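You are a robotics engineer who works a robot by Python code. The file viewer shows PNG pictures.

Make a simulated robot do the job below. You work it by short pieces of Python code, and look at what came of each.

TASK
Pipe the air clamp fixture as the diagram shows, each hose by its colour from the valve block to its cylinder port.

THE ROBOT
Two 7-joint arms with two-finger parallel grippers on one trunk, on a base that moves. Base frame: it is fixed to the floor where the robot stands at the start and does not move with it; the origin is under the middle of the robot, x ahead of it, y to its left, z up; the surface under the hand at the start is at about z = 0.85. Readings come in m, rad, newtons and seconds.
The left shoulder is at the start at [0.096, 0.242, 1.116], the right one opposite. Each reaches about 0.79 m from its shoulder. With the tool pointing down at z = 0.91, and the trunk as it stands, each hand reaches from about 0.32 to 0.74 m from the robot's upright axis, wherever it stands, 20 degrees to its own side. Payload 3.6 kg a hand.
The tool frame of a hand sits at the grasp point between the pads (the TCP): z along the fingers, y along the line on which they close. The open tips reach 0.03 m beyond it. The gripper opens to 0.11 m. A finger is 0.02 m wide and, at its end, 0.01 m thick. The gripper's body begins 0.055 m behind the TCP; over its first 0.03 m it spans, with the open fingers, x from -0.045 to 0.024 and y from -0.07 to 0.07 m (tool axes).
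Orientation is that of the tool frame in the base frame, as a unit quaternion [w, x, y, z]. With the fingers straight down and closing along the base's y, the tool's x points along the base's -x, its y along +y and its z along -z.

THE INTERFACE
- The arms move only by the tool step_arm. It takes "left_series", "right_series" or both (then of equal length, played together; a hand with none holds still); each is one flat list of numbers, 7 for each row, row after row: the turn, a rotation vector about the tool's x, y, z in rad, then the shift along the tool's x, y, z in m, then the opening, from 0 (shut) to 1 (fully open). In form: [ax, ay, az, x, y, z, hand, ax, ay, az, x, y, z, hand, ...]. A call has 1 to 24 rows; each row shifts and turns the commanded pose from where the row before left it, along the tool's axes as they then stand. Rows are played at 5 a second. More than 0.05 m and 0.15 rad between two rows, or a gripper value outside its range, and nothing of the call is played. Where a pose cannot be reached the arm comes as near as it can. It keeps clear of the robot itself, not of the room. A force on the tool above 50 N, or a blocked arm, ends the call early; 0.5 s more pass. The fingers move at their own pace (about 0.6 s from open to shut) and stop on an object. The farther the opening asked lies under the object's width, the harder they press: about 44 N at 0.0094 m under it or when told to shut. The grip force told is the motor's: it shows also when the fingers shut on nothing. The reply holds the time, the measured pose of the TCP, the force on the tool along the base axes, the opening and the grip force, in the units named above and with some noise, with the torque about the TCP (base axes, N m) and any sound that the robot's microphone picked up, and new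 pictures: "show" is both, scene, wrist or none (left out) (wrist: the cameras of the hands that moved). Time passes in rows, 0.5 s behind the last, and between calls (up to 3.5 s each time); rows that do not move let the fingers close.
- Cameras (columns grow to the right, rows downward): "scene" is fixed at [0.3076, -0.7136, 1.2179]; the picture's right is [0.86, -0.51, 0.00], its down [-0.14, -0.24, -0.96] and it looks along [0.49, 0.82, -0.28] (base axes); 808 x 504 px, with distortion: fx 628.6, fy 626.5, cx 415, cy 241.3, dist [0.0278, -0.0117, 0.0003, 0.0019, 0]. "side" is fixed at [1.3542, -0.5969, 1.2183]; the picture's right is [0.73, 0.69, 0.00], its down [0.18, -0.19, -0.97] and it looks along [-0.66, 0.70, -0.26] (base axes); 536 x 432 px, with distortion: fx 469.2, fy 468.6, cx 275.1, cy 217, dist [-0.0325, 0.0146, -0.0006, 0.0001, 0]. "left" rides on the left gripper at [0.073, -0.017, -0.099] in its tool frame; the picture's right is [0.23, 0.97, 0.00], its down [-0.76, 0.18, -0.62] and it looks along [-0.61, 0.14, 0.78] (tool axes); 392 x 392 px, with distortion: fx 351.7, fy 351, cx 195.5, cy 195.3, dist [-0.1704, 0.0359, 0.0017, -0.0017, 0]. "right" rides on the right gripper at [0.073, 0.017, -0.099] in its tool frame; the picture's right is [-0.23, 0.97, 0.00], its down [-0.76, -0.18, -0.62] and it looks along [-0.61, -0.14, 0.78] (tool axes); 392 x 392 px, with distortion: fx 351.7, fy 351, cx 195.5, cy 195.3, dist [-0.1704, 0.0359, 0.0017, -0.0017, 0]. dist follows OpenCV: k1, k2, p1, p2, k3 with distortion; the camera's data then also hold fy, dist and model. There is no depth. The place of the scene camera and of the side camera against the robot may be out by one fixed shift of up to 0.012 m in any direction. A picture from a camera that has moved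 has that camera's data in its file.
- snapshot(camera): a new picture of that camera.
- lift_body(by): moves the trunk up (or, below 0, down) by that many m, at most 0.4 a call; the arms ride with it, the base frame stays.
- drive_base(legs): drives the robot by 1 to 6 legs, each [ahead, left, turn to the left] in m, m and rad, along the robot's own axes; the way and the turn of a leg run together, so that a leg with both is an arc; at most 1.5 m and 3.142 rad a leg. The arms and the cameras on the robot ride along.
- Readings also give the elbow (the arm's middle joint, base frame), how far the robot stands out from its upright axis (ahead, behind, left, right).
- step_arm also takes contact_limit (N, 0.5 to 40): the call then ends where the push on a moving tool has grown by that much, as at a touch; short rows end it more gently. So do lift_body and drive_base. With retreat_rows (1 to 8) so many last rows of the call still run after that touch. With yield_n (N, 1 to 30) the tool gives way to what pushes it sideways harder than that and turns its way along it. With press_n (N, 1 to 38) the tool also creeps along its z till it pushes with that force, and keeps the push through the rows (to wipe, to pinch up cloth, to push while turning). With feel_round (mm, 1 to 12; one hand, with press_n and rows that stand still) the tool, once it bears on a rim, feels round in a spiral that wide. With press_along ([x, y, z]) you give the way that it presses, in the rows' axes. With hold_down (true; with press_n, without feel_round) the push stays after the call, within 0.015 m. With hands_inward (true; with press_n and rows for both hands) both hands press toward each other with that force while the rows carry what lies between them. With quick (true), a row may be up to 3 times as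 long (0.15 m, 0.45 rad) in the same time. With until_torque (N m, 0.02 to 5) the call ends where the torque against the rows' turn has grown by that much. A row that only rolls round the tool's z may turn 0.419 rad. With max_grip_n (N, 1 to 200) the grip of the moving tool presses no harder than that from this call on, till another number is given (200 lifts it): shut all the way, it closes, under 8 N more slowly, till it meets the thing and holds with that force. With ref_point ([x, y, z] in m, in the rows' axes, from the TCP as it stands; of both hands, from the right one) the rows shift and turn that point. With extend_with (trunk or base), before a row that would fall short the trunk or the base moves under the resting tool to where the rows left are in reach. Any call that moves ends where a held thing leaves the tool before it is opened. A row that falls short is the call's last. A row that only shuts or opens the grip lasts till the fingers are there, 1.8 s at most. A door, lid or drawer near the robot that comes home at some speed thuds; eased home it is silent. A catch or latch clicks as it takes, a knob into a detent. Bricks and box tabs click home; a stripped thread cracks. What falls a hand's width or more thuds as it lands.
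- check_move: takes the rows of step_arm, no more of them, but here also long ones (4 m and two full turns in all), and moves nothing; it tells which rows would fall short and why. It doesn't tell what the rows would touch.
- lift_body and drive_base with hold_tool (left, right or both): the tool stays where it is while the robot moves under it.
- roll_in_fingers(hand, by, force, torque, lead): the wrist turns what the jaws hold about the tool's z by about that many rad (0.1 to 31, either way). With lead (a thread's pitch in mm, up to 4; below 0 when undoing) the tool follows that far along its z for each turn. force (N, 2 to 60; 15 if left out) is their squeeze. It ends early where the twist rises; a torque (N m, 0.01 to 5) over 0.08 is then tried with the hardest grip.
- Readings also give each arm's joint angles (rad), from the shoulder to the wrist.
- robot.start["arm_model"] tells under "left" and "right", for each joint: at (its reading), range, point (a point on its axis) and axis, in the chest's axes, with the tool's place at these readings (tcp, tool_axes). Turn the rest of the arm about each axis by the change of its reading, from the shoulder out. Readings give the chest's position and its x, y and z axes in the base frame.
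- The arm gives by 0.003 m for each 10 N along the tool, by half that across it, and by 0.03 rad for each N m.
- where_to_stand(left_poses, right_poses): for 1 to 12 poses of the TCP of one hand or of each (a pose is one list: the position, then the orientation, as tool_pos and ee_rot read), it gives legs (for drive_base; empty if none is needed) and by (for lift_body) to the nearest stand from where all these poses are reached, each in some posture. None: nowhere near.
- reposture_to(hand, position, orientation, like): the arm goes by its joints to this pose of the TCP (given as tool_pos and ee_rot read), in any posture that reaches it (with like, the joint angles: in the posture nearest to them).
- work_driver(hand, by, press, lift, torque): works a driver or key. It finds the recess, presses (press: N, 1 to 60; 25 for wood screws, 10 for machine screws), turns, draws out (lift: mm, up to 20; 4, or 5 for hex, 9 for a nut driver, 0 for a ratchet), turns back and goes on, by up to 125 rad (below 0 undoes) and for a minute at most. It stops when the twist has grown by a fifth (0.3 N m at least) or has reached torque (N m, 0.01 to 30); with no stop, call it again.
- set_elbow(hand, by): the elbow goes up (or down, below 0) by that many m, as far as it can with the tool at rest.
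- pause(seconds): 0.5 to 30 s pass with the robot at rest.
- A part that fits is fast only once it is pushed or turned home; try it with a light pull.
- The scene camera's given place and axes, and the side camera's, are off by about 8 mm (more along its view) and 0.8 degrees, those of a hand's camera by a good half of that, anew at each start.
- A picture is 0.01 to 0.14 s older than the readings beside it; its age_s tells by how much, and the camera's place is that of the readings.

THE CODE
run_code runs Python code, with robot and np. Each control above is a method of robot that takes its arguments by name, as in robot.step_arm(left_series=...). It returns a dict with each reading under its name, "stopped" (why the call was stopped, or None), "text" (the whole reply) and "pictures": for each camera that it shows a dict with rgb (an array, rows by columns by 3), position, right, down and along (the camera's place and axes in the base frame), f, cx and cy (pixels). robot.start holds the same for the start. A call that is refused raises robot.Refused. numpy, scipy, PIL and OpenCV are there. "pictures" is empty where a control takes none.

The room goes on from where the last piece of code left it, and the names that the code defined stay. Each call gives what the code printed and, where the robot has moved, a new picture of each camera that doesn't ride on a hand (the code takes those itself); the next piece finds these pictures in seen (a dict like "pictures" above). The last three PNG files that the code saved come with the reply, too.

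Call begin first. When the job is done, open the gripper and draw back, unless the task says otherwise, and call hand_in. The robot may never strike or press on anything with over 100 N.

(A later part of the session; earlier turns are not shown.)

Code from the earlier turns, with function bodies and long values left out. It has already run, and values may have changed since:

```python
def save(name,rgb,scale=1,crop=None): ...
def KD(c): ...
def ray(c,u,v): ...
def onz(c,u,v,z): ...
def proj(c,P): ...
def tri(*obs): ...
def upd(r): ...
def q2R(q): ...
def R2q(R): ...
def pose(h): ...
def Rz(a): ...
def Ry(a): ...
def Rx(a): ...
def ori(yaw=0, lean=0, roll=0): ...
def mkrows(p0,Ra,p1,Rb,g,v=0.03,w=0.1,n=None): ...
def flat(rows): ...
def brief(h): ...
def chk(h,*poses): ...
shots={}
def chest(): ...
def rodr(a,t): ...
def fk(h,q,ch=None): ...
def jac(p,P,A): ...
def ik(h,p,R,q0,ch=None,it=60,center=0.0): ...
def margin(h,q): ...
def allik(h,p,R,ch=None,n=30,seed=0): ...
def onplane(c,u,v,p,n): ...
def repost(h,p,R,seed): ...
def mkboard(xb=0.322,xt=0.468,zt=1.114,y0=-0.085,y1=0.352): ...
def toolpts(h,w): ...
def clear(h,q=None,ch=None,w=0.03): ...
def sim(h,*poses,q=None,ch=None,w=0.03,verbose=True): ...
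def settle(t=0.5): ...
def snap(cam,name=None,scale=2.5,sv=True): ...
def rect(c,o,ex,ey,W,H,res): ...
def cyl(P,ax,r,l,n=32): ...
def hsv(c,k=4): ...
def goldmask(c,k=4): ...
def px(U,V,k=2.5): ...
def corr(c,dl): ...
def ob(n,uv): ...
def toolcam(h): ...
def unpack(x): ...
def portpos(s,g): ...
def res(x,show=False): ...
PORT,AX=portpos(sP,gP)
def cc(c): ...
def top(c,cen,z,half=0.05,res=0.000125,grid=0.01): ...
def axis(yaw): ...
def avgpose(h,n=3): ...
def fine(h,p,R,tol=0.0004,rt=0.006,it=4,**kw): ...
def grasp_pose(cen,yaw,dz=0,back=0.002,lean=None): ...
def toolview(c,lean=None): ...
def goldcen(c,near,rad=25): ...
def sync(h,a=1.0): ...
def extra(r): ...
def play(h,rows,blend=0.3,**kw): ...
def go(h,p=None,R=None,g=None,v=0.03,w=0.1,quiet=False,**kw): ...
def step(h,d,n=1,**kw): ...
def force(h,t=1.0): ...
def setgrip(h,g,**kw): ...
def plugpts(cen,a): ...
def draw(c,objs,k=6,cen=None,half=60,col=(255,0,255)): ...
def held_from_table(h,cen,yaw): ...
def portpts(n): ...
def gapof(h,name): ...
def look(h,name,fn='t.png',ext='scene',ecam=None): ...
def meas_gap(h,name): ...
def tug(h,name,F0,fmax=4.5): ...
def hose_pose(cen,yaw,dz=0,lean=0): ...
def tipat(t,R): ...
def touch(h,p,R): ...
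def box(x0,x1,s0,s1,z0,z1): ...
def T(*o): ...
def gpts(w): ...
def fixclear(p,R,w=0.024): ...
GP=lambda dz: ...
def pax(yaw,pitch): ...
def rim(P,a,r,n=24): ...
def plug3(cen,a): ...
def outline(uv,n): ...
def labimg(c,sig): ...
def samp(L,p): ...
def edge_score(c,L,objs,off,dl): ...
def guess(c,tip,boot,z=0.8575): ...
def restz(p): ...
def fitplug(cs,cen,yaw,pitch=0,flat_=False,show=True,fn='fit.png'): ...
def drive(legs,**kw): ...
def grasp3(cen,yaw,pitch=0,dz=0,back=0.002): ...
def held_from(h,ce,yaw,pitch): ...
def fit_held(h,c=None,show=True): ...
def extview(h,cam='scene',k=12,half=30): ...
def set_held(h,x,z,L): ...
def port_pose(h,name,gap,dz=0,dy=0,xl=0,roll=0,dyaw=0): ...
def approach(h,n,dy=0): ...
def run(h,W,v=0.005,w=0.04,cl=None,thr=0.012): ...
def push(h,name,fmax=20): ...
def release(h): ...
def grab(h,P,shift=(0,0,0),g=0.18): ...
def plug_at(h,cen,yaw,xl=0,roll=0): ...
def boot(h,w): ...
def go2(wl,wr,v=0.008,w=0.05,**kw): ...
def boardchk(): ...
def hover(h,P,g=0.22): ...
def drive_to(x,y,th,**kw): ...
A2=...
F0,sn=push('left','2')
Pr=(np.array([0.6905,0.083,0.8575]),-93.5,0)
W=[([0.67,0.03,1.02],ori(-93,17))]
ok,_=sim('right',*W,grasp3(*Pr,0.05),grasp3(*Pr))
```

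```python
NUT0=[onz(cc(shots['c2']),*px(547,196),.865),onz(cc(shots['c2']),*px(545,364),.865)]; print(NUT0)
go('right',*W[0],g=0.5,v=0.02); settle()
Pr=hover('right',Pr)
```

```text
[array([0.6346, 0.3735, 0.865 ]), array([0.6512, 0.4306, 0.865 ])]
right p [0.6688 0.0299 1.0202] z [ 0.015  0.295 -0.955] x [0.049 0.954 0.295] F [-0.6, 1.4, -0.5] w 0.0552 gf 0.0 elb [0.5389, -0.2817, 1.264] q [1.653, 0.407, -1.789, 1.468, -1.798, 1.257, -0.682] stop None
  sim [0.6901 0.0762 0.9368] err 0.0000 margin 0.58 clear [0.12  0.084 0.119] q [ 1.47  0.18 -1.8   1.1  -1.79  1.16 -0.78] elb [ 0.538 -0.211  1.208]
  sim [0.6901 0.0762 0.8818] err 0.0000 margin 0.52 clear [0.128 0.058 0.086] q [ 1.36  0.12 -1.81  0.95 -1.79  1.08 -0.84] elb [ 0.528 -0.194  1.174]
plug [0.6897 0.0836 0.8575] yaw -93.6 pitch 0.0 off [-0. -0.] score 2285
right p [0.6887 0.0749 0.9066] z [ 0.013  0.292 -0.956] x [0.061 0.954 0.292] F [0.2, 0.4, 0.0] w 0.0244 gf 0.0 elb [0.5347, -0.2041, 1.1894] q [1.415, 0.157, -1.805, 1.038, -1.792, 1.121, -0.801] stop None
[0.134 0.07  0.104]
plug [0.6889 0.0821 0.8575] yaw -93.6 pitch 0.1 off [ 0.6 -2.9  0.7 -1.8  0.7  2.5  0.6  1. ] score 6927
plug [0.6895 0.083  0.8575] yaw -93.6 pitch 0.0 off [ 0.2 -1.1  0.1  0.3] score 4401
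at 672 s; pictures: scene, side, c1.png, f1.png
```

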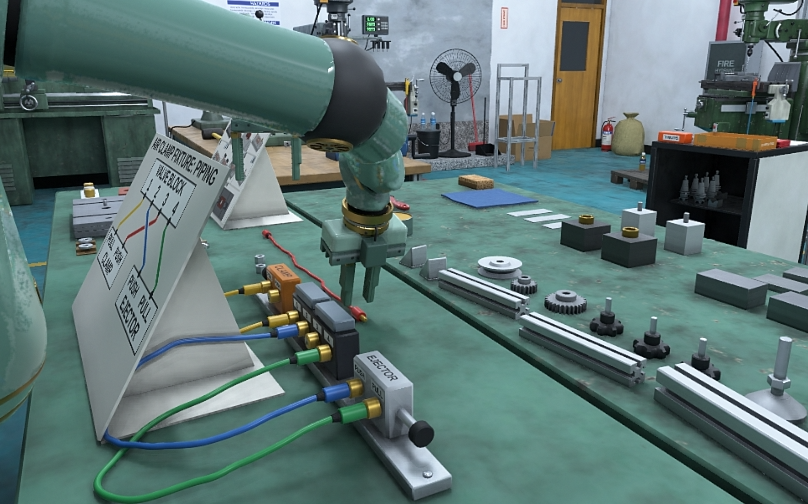

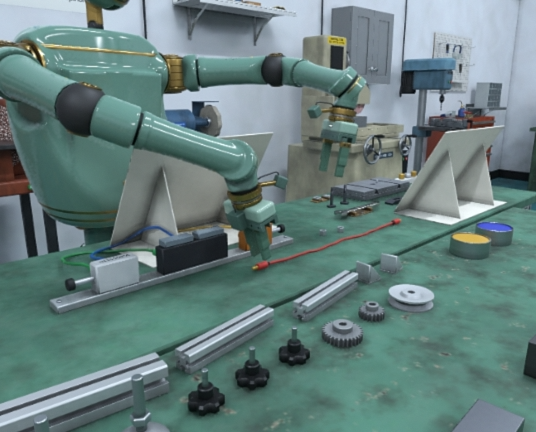

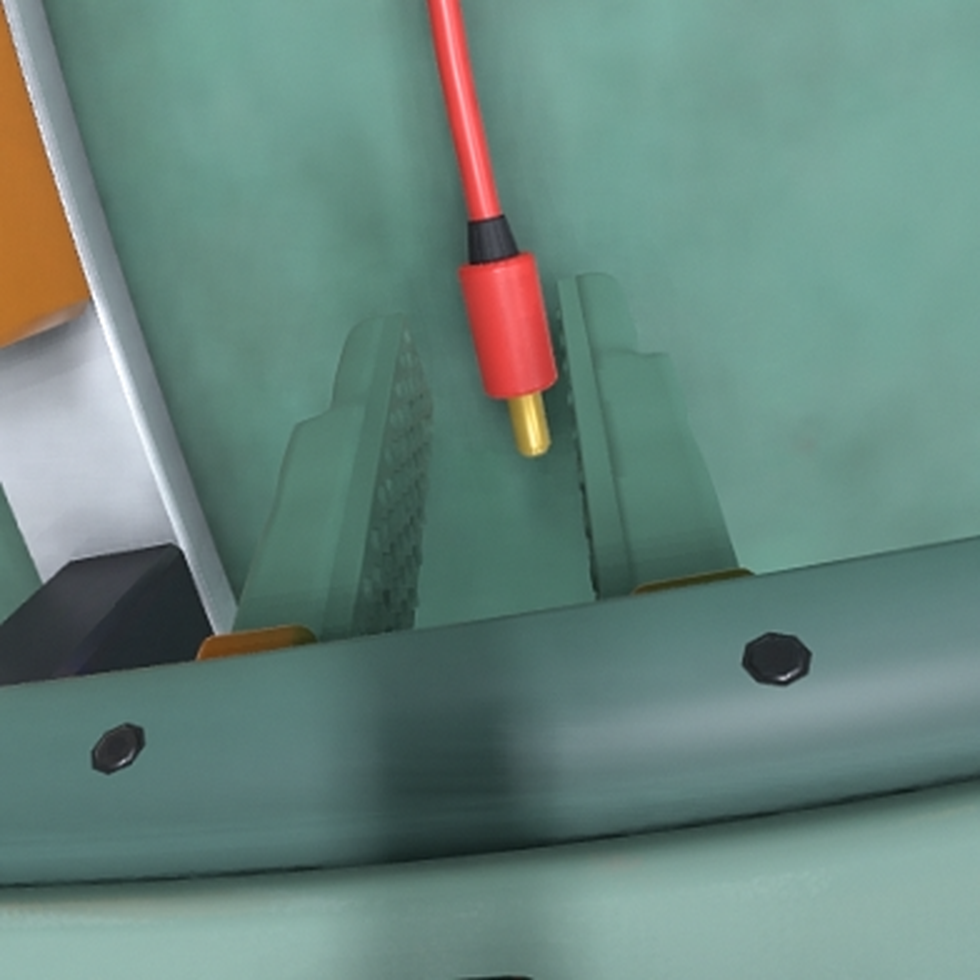

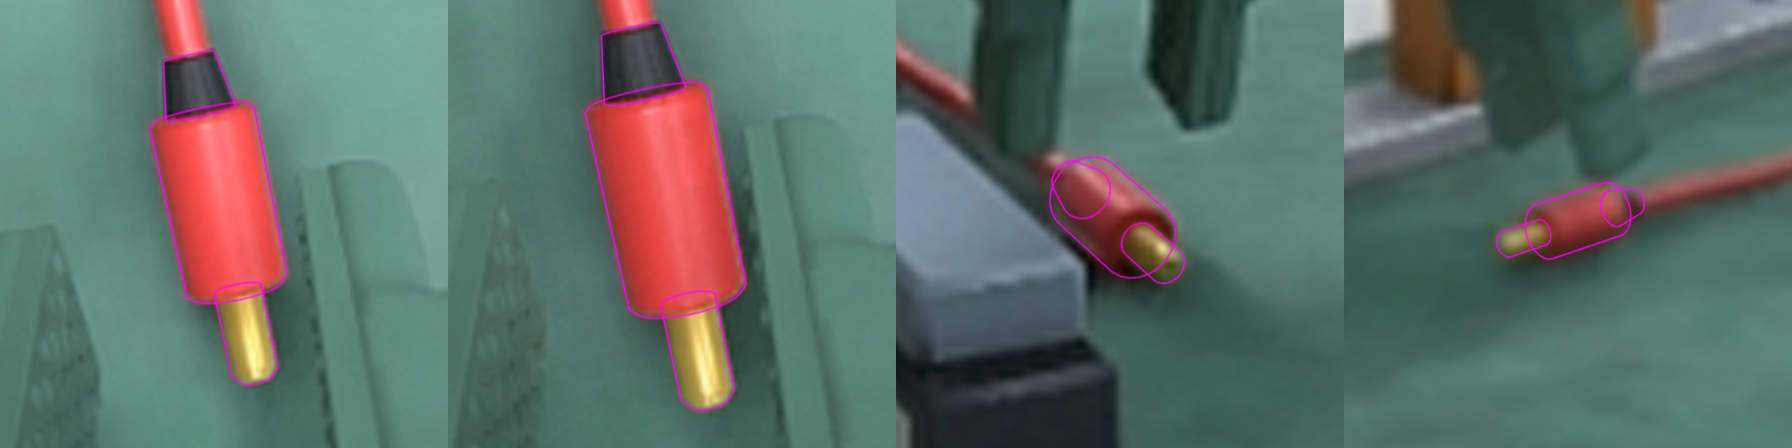

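```python
grab('right',Pr,shift=(0.0005,0.0015,0),g=0.22)
W=[plug_at('right',[0.70,0.0,0.89],-92),plug_at('right',[0.70,-0.15,0.91],-92),plug_at('right',[0.68,-0.235,0.92],-95)]
ok,_=sim('right',*W); print([fixclear(*w,.014)[0] for w in W]); assert ok
run('right',W,v=0.008); settle()
drive_to(0.142,0.0,-0.12,hold_tool='both')
W=[([0.69,0.29,1.0],ori(85,17))]; ok,_=sim('left',*W); assert ok
go('left',*W[0],g=0.7,v=0.02); settle(); snap('left','c2')
```

```text
STOPPED stopped in row 11 (right hand): the force on the tool changed by as much as was asked; the commanded pose now lies on the row's line, as far along as the tool got
touch [-0.5 -0.1  1. ] 0.0244
grip right 0.0133 44.2
held shift mm 0.6 (array([-0.0026,  0.    ,  0.0256]), array([-0.9563,  0.    , -0.2924]))
held shift mm -0.0 (array([-0.0026,  0.    ,  0.0256]), array([-0.9563,  0.    , -0.2924]))
right p [0.6881 0.078  0.8966] z [ 0.017  0.293 -0.956] x [0.057 0.954 0.294] F [0.6, -0.1, -0.3] w 0.0133 gf 43.6 elb [0.5304, -0.1999, 1.1844] q [1.395, 0.141, -1.806, 1.011, -1.796, 1.1, -0.806] stop None
  sim [ 0.6998 -0.005   0.9153] err 0.0000 margin 0.60 clear [0.132 0.074 0.111] q [ 1.44  0.39 -1.81  1.22 -1.78  1.12 -0.89] elb [ 0.535 -0.276  1.202]
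  sim [ 0.6998 -0.155   0.9353] err 0.0000 margin 0.74 clear [0.152 0.122 0.175] q [ 1.49  0.78 -1.83  1.43 -1.72  1.14 -1.11] elb [ 0.499 -0.391  1.225]
  sim [ 0.6796 -0.24    0.9453] err 0.0000 margin 0.72 clear [0.186 0.199 0.247] q [ 1.52  1.01 -1.84  1.55 -1.71  1.15 -1.19] elb [ 0.456 -0.449  1.238]
[0.0382, 0.0671, 0.0656]
[ 0.6992 -0.0069  0.9139] [0.8, 0.2, -0.9] clear [0.149 0.112 0.163] margin 0.75
[ 0.6998 -0.1551  0.9331] [-0.5, -0.7, -0.7] clear [0.183 0.191 0.24 ] margin 0.75
[ 0.6789 -0.2389  0.9452] [0.4, 0.6, -0.5] clear [0.214 0.234 0.268] margin 0.75
drive None [0.1434, -0.0005, -0.119] [0.1742, -0.0065, 1.2726]
[0.119 0.135 0.171] [0.214 0.227 0.285]
  sim [0.69 0.29 1.  ] err 0.0000 margin 0.52 clear [0.118 0.098 0.136] q [ 1.68  1.   -1.91  1.41  2.32 -1.36  2.28] elb [0.441 0.455 1.267]
left p [0.6894 0.2893 0.9985] z [-0.025 -0.291 -0.956] x [-0.079 -0.953  0.292] F [-0.6, 0.6, 0.2] w 0.0764 gf 0.1 elb [0.44, 0.4601, 1.2634] q [1.676, 1.012, -1.897, 1.428, 2.309, -1.365, 2.293] stop None
at 696 s; pictures: scene, side, held.png, c2.png
```

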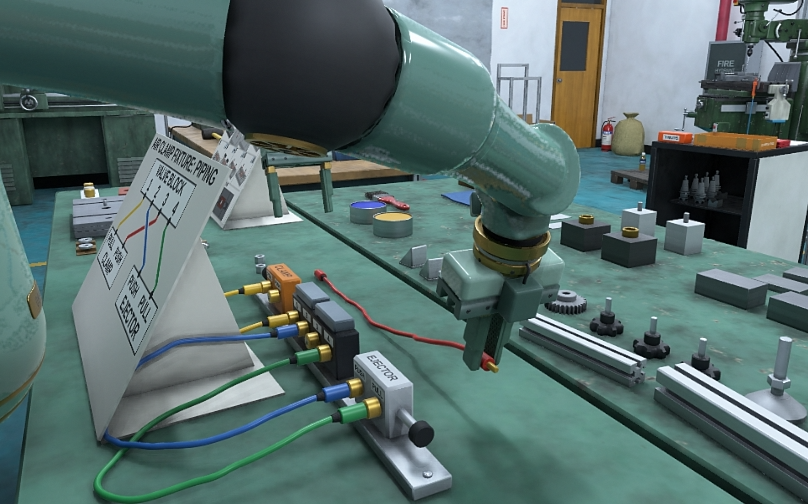

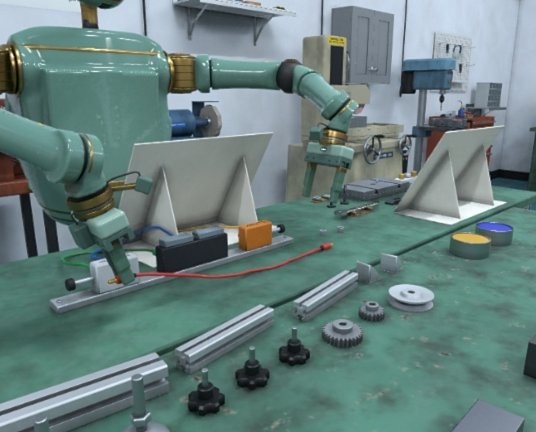

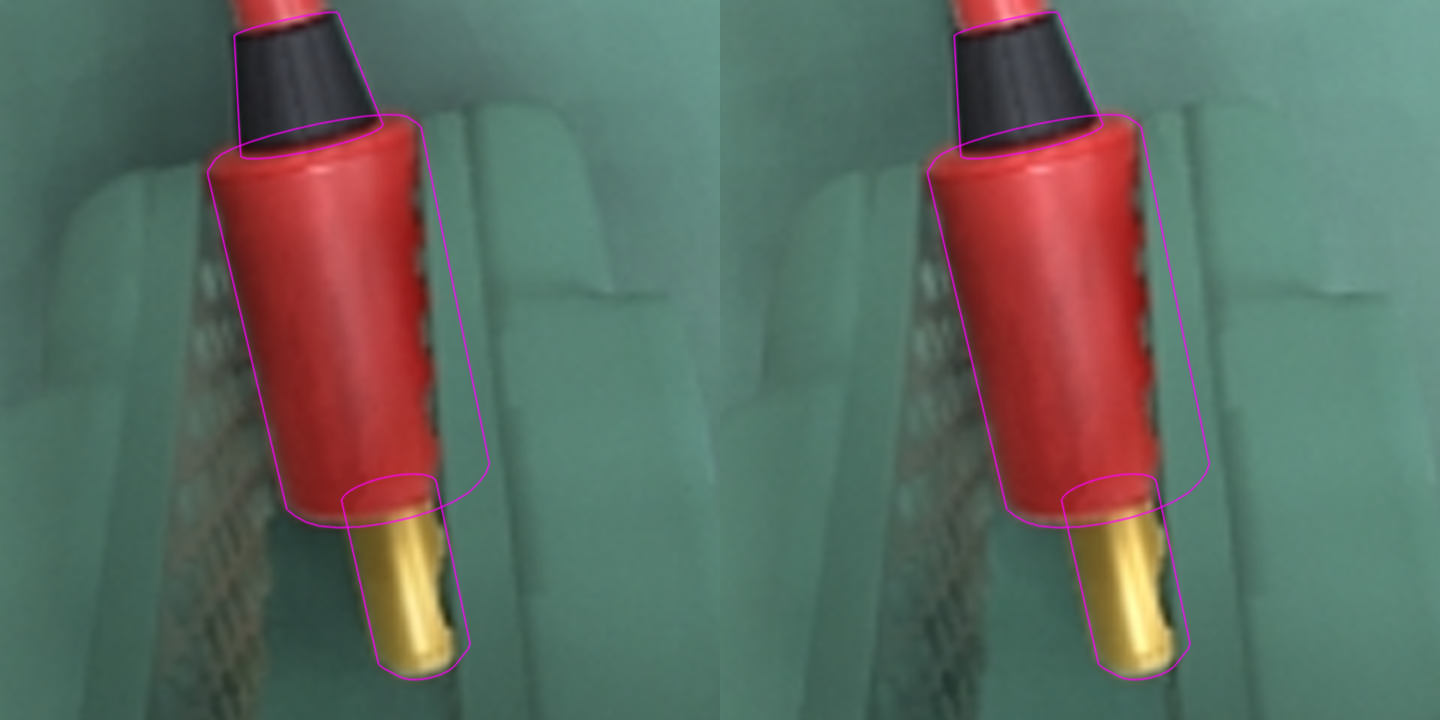

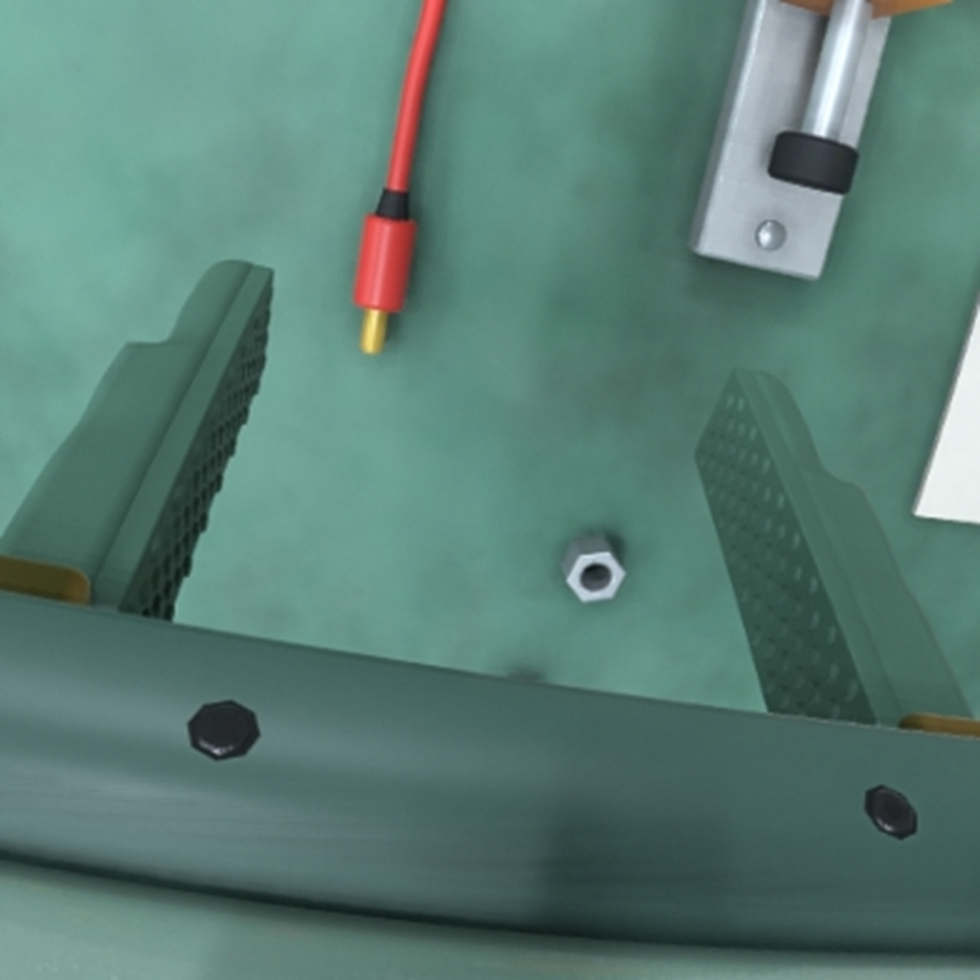

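```python
c=shots['c2']; g0=guess(c,(371,352),(397,190)); Pl=fitplug([c],*g0,0,True,show=False)
upd(robot.set_elbow(hand='left',by=0.025)); sync('left')
Pl=hover('left',Pl)
```

```text
plug [0.7123 0.2814 0.8575] yaw 86.9 pitch 0.0 off [-0. -0.] score 2063
  sim [0.7127 0.2881 0.9368] err 0.0000 margin 0.44 clear [0.144 0.076 0.104] q [ 1.62  0.84 -2.08  1.18  2.42 -1.16  2.07] elb [0.47  0.419 1.252]
  sim [0.7127 0.2881 0.8818] err 0.0000 margin 0.43 clear [0.154 0.044 0.067] q [ 1.47  0.77 -2.06  1.04  2.44 -1.08  1.95] elb [0.478 0.401 1.218]
plug [0.7117 0.2814 0.8575] yaw 86.7 pitch 0.0 off [-0. -0.] score 1869
left p [0.7119 0.2887 0.906 ] z [-0.018 -0.286 -0.958] x [-0.056 -0.956  0.287] F [0.7, 0.1, 0.3] w 0.0238 gf 0.1 elb [0.4724, 0.4166, 1.2349] q [1.55, 0.827, -2.053, 1.143, 2.396, -1.131, 2.039] stop None
[0.16  0.059 0.086]
plug [0.712  0.2808 0.8581] yaw 86.6 pitch 2.7 off [ 0.1  0.7 -2.  -0.5  1.1  4.  -0.   2. ] score 5817
plug [0.712  0.2811 0.8575] yaw 86.8 pitch 0.0 off [ 0.4  0.5 -1.6 -0.7] score 3590
at 701 s; pictures: scene, side, c1.png, f1.png
```

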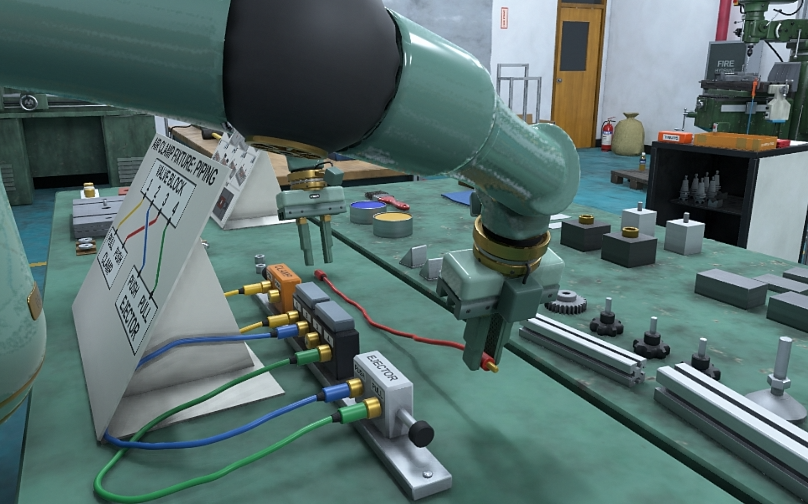

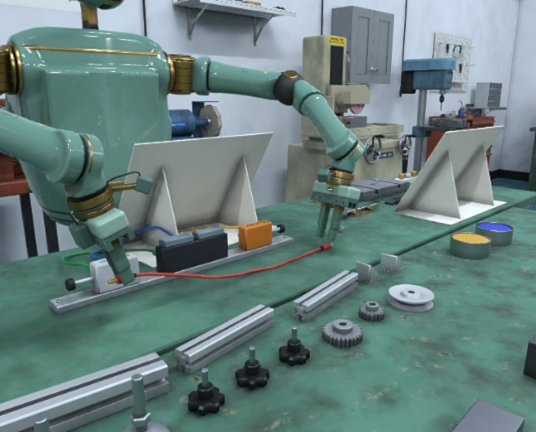

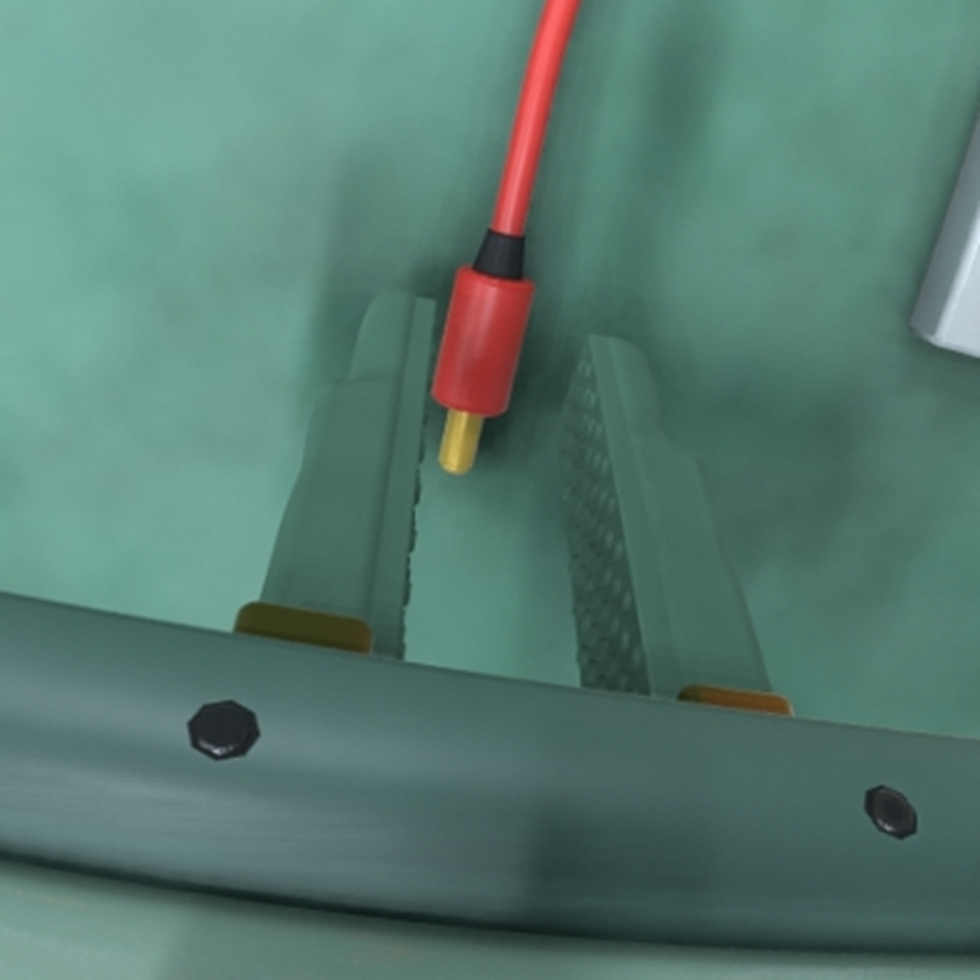

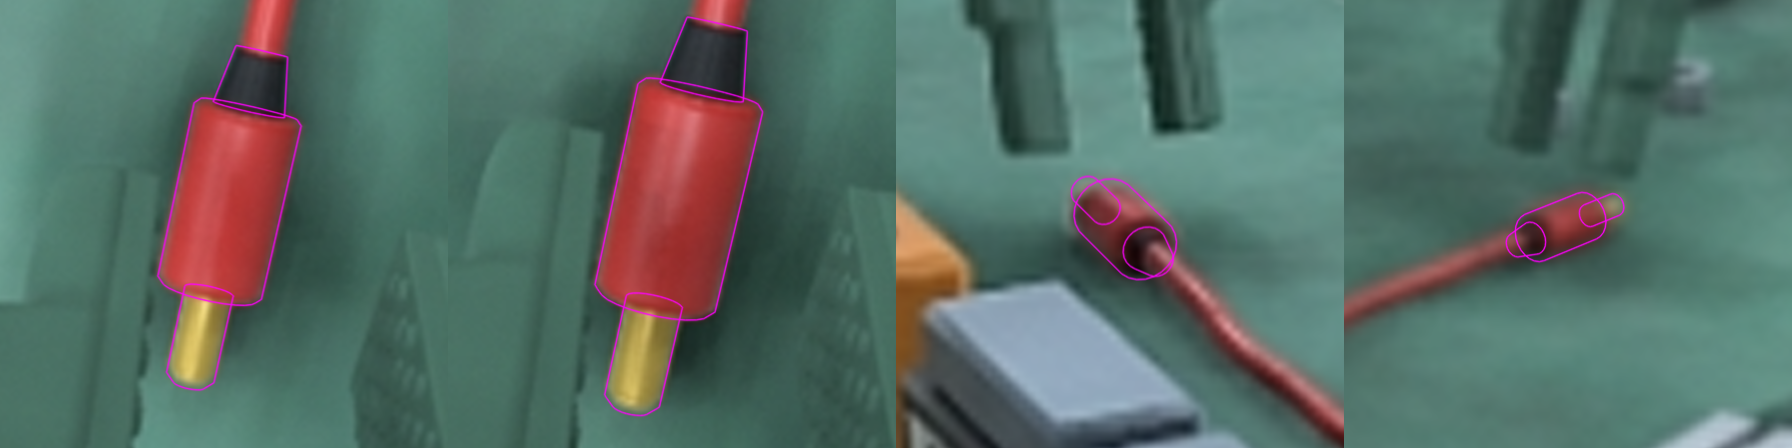

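```python
grab('left',Pl,shift=(0,-0.001,0),g=0.22)
WL=[plug_at('left',[0.70,0.28,0.99],80),plug_at('left',[0.66,0.29,1.07],58,-6),plug_at('left',[0.605,0.30,1.07],35,-6)]
WR=[plug_at('right',[0.68,-0.19,0.99],-85),plug_at('right',[0.655,-0.155,1.07],-62,-6),plug_at('right',[0.595,-0.125,1.07],-50,-6)]
print([np.linalg.norm(boot('left',a)-boot('right',b)).round(3) for a,b in zip(WL,WR)])
a,_=sim('left',*WL); b,_=sim('right',*WR); assert a and b
for i in range(3):
    ok=go2(WL[i],WR[i],v=0.006); assert ok
settle(); save('s0.png',snap('side')['rgb'],2.5,(40,100,380,340))
```

```text
STOPPED stopped in row 12 (left hand): the force on the tool changed by as much as was asked; the commanded pose now lies on the row's line, as far along as the tool got
touch [ 1.1 -0.3 -0.2] 0.0238
grip left 0.0134 44.1
held shift mm 0.4 (array([-0.0024,  0.    ,  0.0257]), array([-0.9563,  0.    , -0.2924]))
held shift mm -0.0 (array([-0.0024,  0.    ,  0.0257]), array([-0.9563,  0.    , -0.2924]))
left p [0.7139 0.287  0.8974] z [-0.017 -0.299 -0.954] x [-0.053 -0.953  0.299] F [-0.1, -0.3, 0.3] w 0.0134 gf 44.2 elb [0.4741, 0.4114, 1.2208] q [1.51, 0.813, -2.023, 1.112, 2.398, -1.124, 2.018] stop None
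[np.float64(0.429), np.float64(0.409), np.float64(0.397)]
  sim [0.7009 0.2852 1.0153] err 0.0000 margin 0.42 clear [0.151 0.063 0.09 ] q [ 1.79  0.94 -2.04  1.35  2.44 -1.38  2.16] elb [0.454 0.441 1.285]
  sim [0.6614 0.2922 1.0957] err 0.0000 margin 0.40 clear [0.123 0.123 0.149] q [ 2.01  1.02 -2.04  1.56  2.47 -1.69  2.09] elb [0.429 0.461 1.322]
  sim [0.6071 0.3015 1.0957] err 0.0001 margin 0.40 clear [0.088 0.146 0.18 ] q [ 2.03  1.14 -2.02  1.77  2.45 -1.8   1.86] elb [0.4   0.485 1.315]
  sim [ 0.6804 -0.195   1.0153] err 0.0000 margin 0.78 clear [0.177 0.218 0.28 ] q [ 1.63  0.46 -1.78  1.22 -1.65  1.43 -1.51] elb [ 0.442 -0.395  1.257]
  sim [ 0.6561 -0.1571  1.0956] err 0.0000 margin 0.73 clear [0.154 0.216 0.281] q [ 1.83  0.37 -1.83  1.31 -1.66  1.65 -1.81] elb [ 0.45  -0.37   1.317]
  sim [ 0.5965 -0.1268  1.0956] err 0.0000 margin 0.74 clear [0.106 0.18  0.289] q [ 1.86  0.41 -1.82  1.58 -1.68  1.62 -1.78] elb [ 0.444 -0.381  1.323]
left [0.7014 0.2852 1.0146] [0.0, 0.2, 0.4] 0.0134 clear [0.151 0.115 0.141] margin 0.42
right [ 0.6814 -0.1949  1.0156] [0.0, 0.2, -0.2] 0.0133 clear [0.178 0.219 0.279] margin 0.79
left [0.6622 0.2925 1.0968] [-0.2, 0.2, -0.1] 0.0134 clear [0.123 0.157 0.177] margin 0.39
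right [ 0.6575 -0.1567  1.0943] [0.5, 0.3, 0.0] 0.0133 clear [0.154 0.221 0.284] margin 0.74
left [0.6074 0.3026 1.0943] [0.9, -0.6, -0.8] 0.0134 clear [0.087 0.145 0.187] margin 0.4
right [ 0.5963 -0.1264  1.0981] [0.3, -0.5, 0.3] 0.0133 clear [0.105 0.182 0.292] margin 0.76
at 723 s; pictures: scene, side, held.png, s0.png
```

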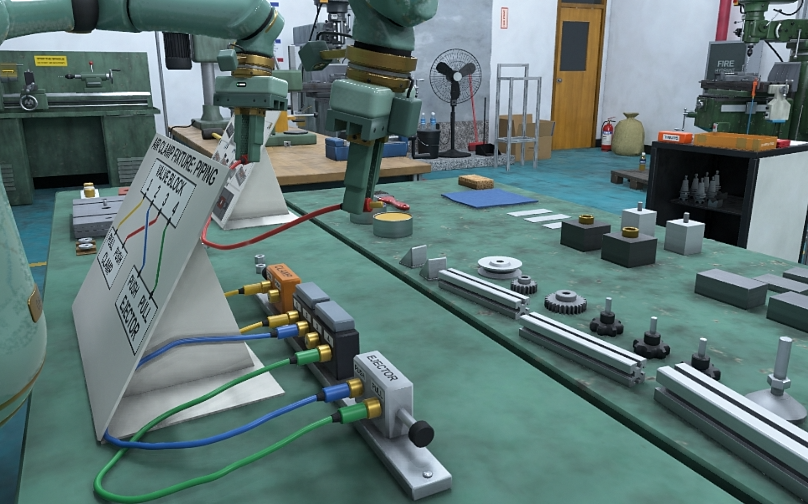

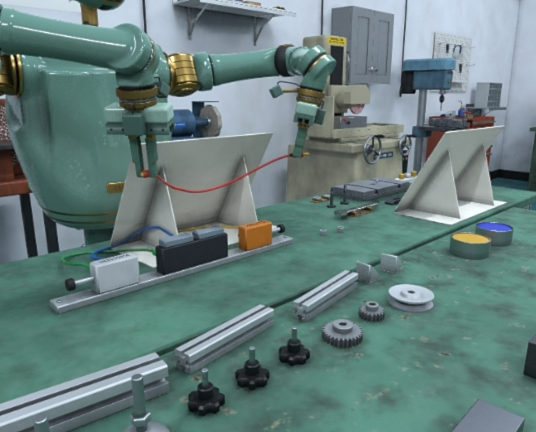

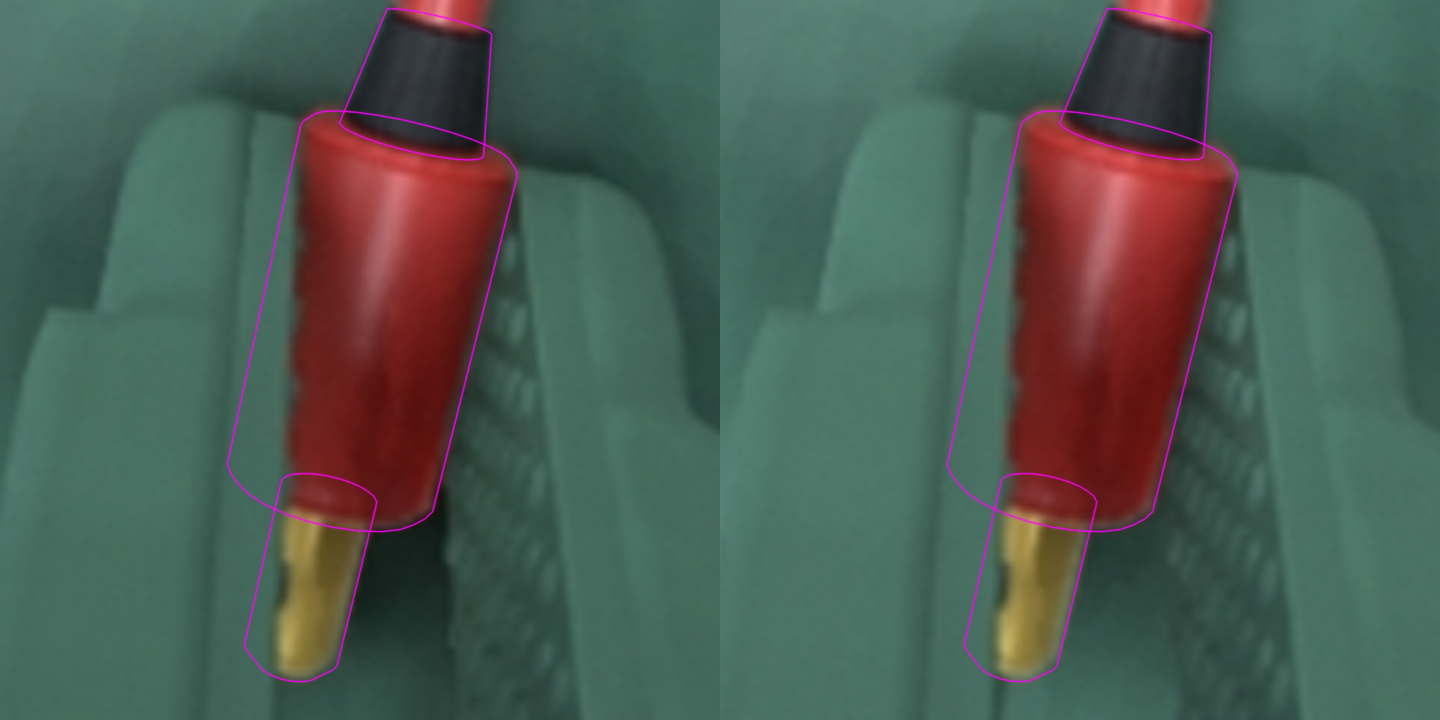

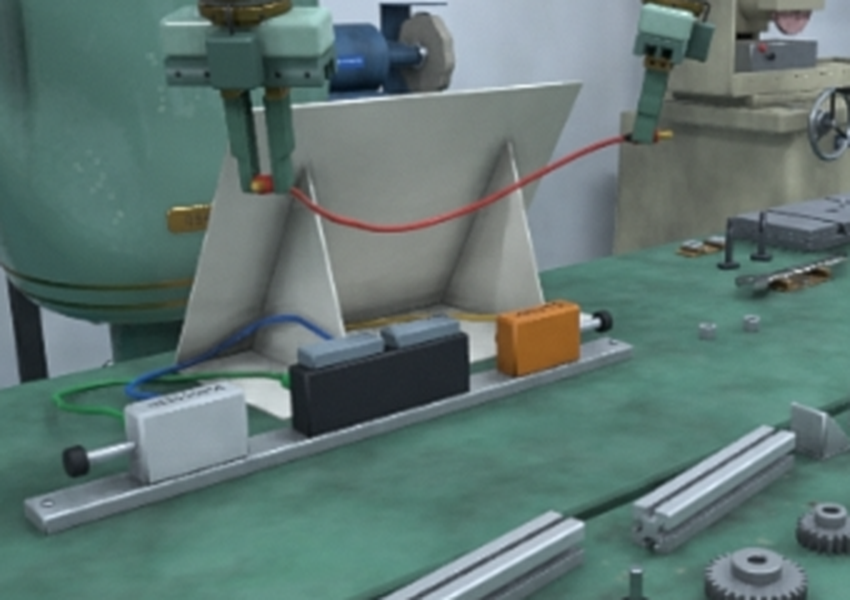

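```python
WL=[plug_at('left',[0.605,0.28,1.05],22,-2),plug_at('left',[0.60,0.25,1.03],15,0)]
WR=[plug_at('right',[0.595,-0.05,1.04],-48,0),port_pose('right','3',-0.02,0.078,-0.003,xl=10,dyaw=-32)]
A3=[port_pose('right','3',0.008,0.055,0,xl=13,dyaw=-20),port_pose('right','3',0.017,0.022,0,xl=11,dyaw=-7),port_pose('right','3',0.017)]
a,_=sim('left',*WL); b,_=sim('right',*WR,*A3,port_pose('right','3',0)); print([fixclear(*w,.014)[0] for w in WR+A3]); assert a and b
for i in range(2):
    ok=go2(WL[i],WR[i],v=0.004); assert ok
settle(); boardchk(); snap('right','c1'); save('s0.png',snap('side')['rgb'],2.5,(40,100,380,340))
```

```text
sim [0.609  0.2816 1.0754] err 0.0000 margin 0.36 clear [0.089 0.133 0.17 ] q [ 1.95  1.06 -1.99  1.71  2.5  -1.83  1.67] elb [0.425 0.469 1.307]
  sim [0.6051 0.2514 1.0553] err 0.0000 margin 0.37 clear [0.091 0.12  0.156] q [ 1.88  0.97 -1.97  1.71  2.49 -1.79  1.6 ] elb [0.445 0.451 1.3  ]
  sim [ 0.5984 -0.0537  1.0653] err 0.0000 margin 0.63 clear [0.065 0.145 0.247] q [ 1.75  0.23 -1.77  1.41 -1.63  1.58 -1.78] elb [ 0.468 -0.327  1.29 ]
  sim [ 0.5767 -0.0491  0.9931] err 0.0000 margin 0.60 clear [0.06  0.105 0.214] q [ 1.58  0.19 -1.8   1.29 -1.56  1.58 -2.12] elb [ 0.47  -0.316  1.236]
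  sim [ 0.5511 -0.0432  0.9696] err 0.0000 margin 0.54 clear [0.039 0.082 0.195] q [ 1.54  0.14 -1.85  1.27 -1.55  1.63 -2.33] elb [ 0.472 -0.3    1.224]
  sim [ 0.542  -0.0402  0.937 ] err 0.0000 margin 0.46 clear [0.032 0.059 0.168] q [ 1.51  0.06 -1.92  1.21 -1.6   1.65 -2.53] elb [ 0.473 -0.275  1.213]
  sim [ 0.5374 -0.0388  0.9164] err 0.0000 margin 0.46 clear [0.022 0.032 0.17 ] q [ 1.53  0.07 -1.97  1.36 -1.75  1.49 -2.41] elb [ 0.474 -0.278  1.217]
  sim [ 0.5544 -0.0398  0.9164] err 0.0000 margin 0.44 clear [0.037 0.043 0.165] q [ 1.53  0.04 -1.97  1.27 -1.73  1.51 -2.48] elb [ 0.474 -0.27   1.216]
[0.1006, 0.0289, 0.0266, 0.0202, 0.0228]
left [0.6077 0.2816 1.0764] [-0.3, -0.2, 0.1] 0.0134 clear [0.097 0.134 0.171] margin 0.35
right [ 0.5995 -0.0559  1.0651] [0.2, -0.8, -0.6] 0.0133 clear [0.066 0.147 0.248] margin 0.64
left [0.6043 0.2517 1.055 ] [0.1, -0.6, 0.0] 0.0134 clear [0.09  0.121 0.158] margin 0.38
right [ 0.5761 -0.0488  0.9938] [-0.2, 0.4, -0.2] 0.0133 clear [0.059 0.105 0.215] margin 0.6
board shift px [(-1, 0, 0.79), (0, 0, 0.88), (0, 0, 0.96)]
at 733 s; pictures: scene, side, c1.png, s0.png
```

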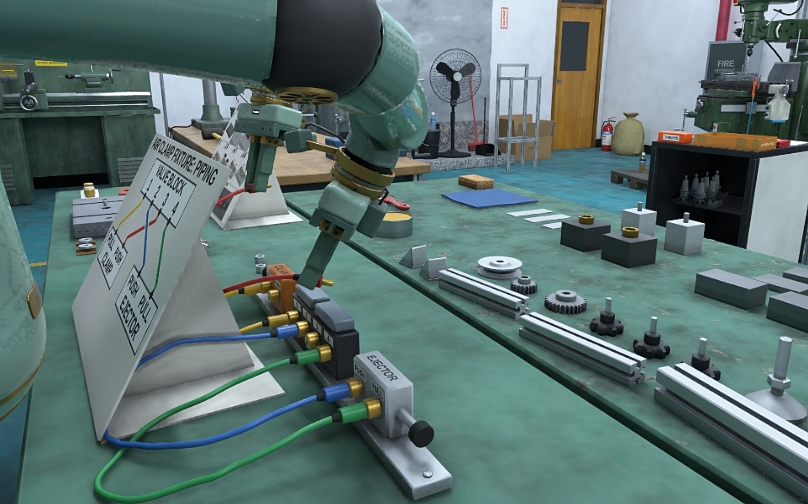

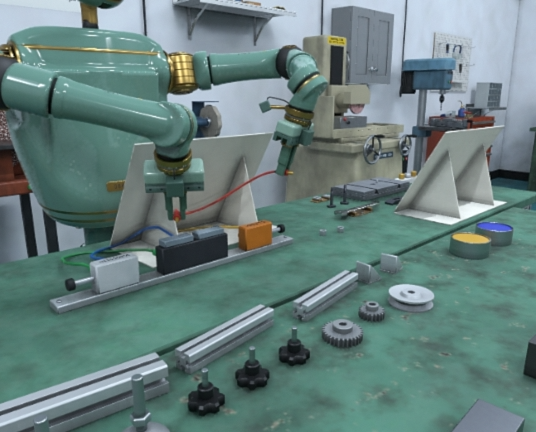

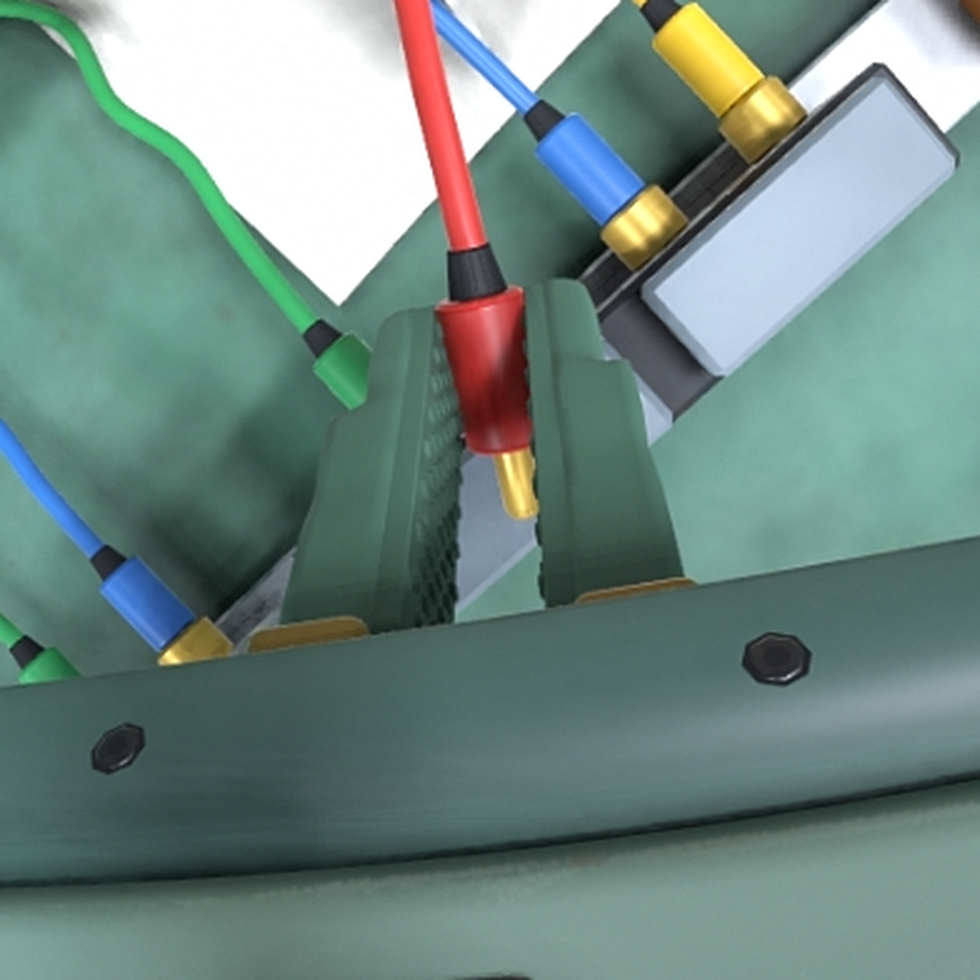

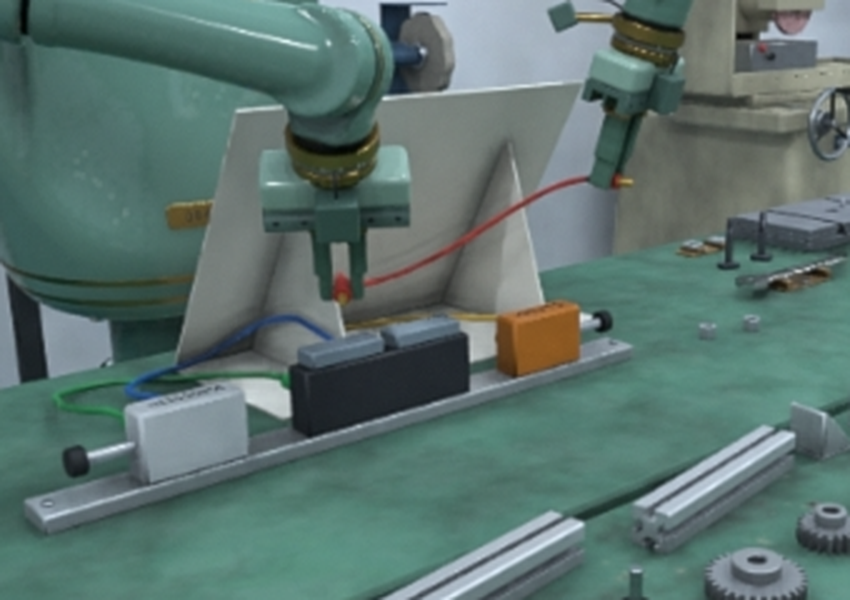

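```python
for w in A3:
    ok=run('right',[w],v=0.004,w=0.035,cl=6); boardchk(); assert ok
settle(); fit_held('right'); look('right','3'); snap('right','c1')
```

```text
[ 0.5503 -0.0446  0.9692] [-0.2, 1.4, -0.7] clear [0.038 0.082 0.196] margin 0.54
board shift px [(-1, 0, 0.8), (0, 0, 0.88), (0, 1, 0.94)]
[ 0.5419 -0.04    0.9366] [0.4, 1.1, 0.2] clear [0.033 0.059 0.168] margin 0.46
board shift px [(-1, 0, 0.8), (0, 0, 0.87), (0, 1, 0.94)]
[ 0.5376 -0.0406  0.9157] [-0.1, -0.3, 1.3] clear [0.022 0.033 0.174] margin 0.47
board shift px [(-1, 0, 0.79), (0, 0, 0.84), (0, 1, 0.93)]
held shift mm -0.2 (array([-0.0024,  0.    ,  0.0257]), array([-0.9563,  0.    , -0.2924]))
est gap,lat,z mm [17.1 -0.5 -0.2]
at 740 s; pictures: scene, side, t.png, c1.png
```

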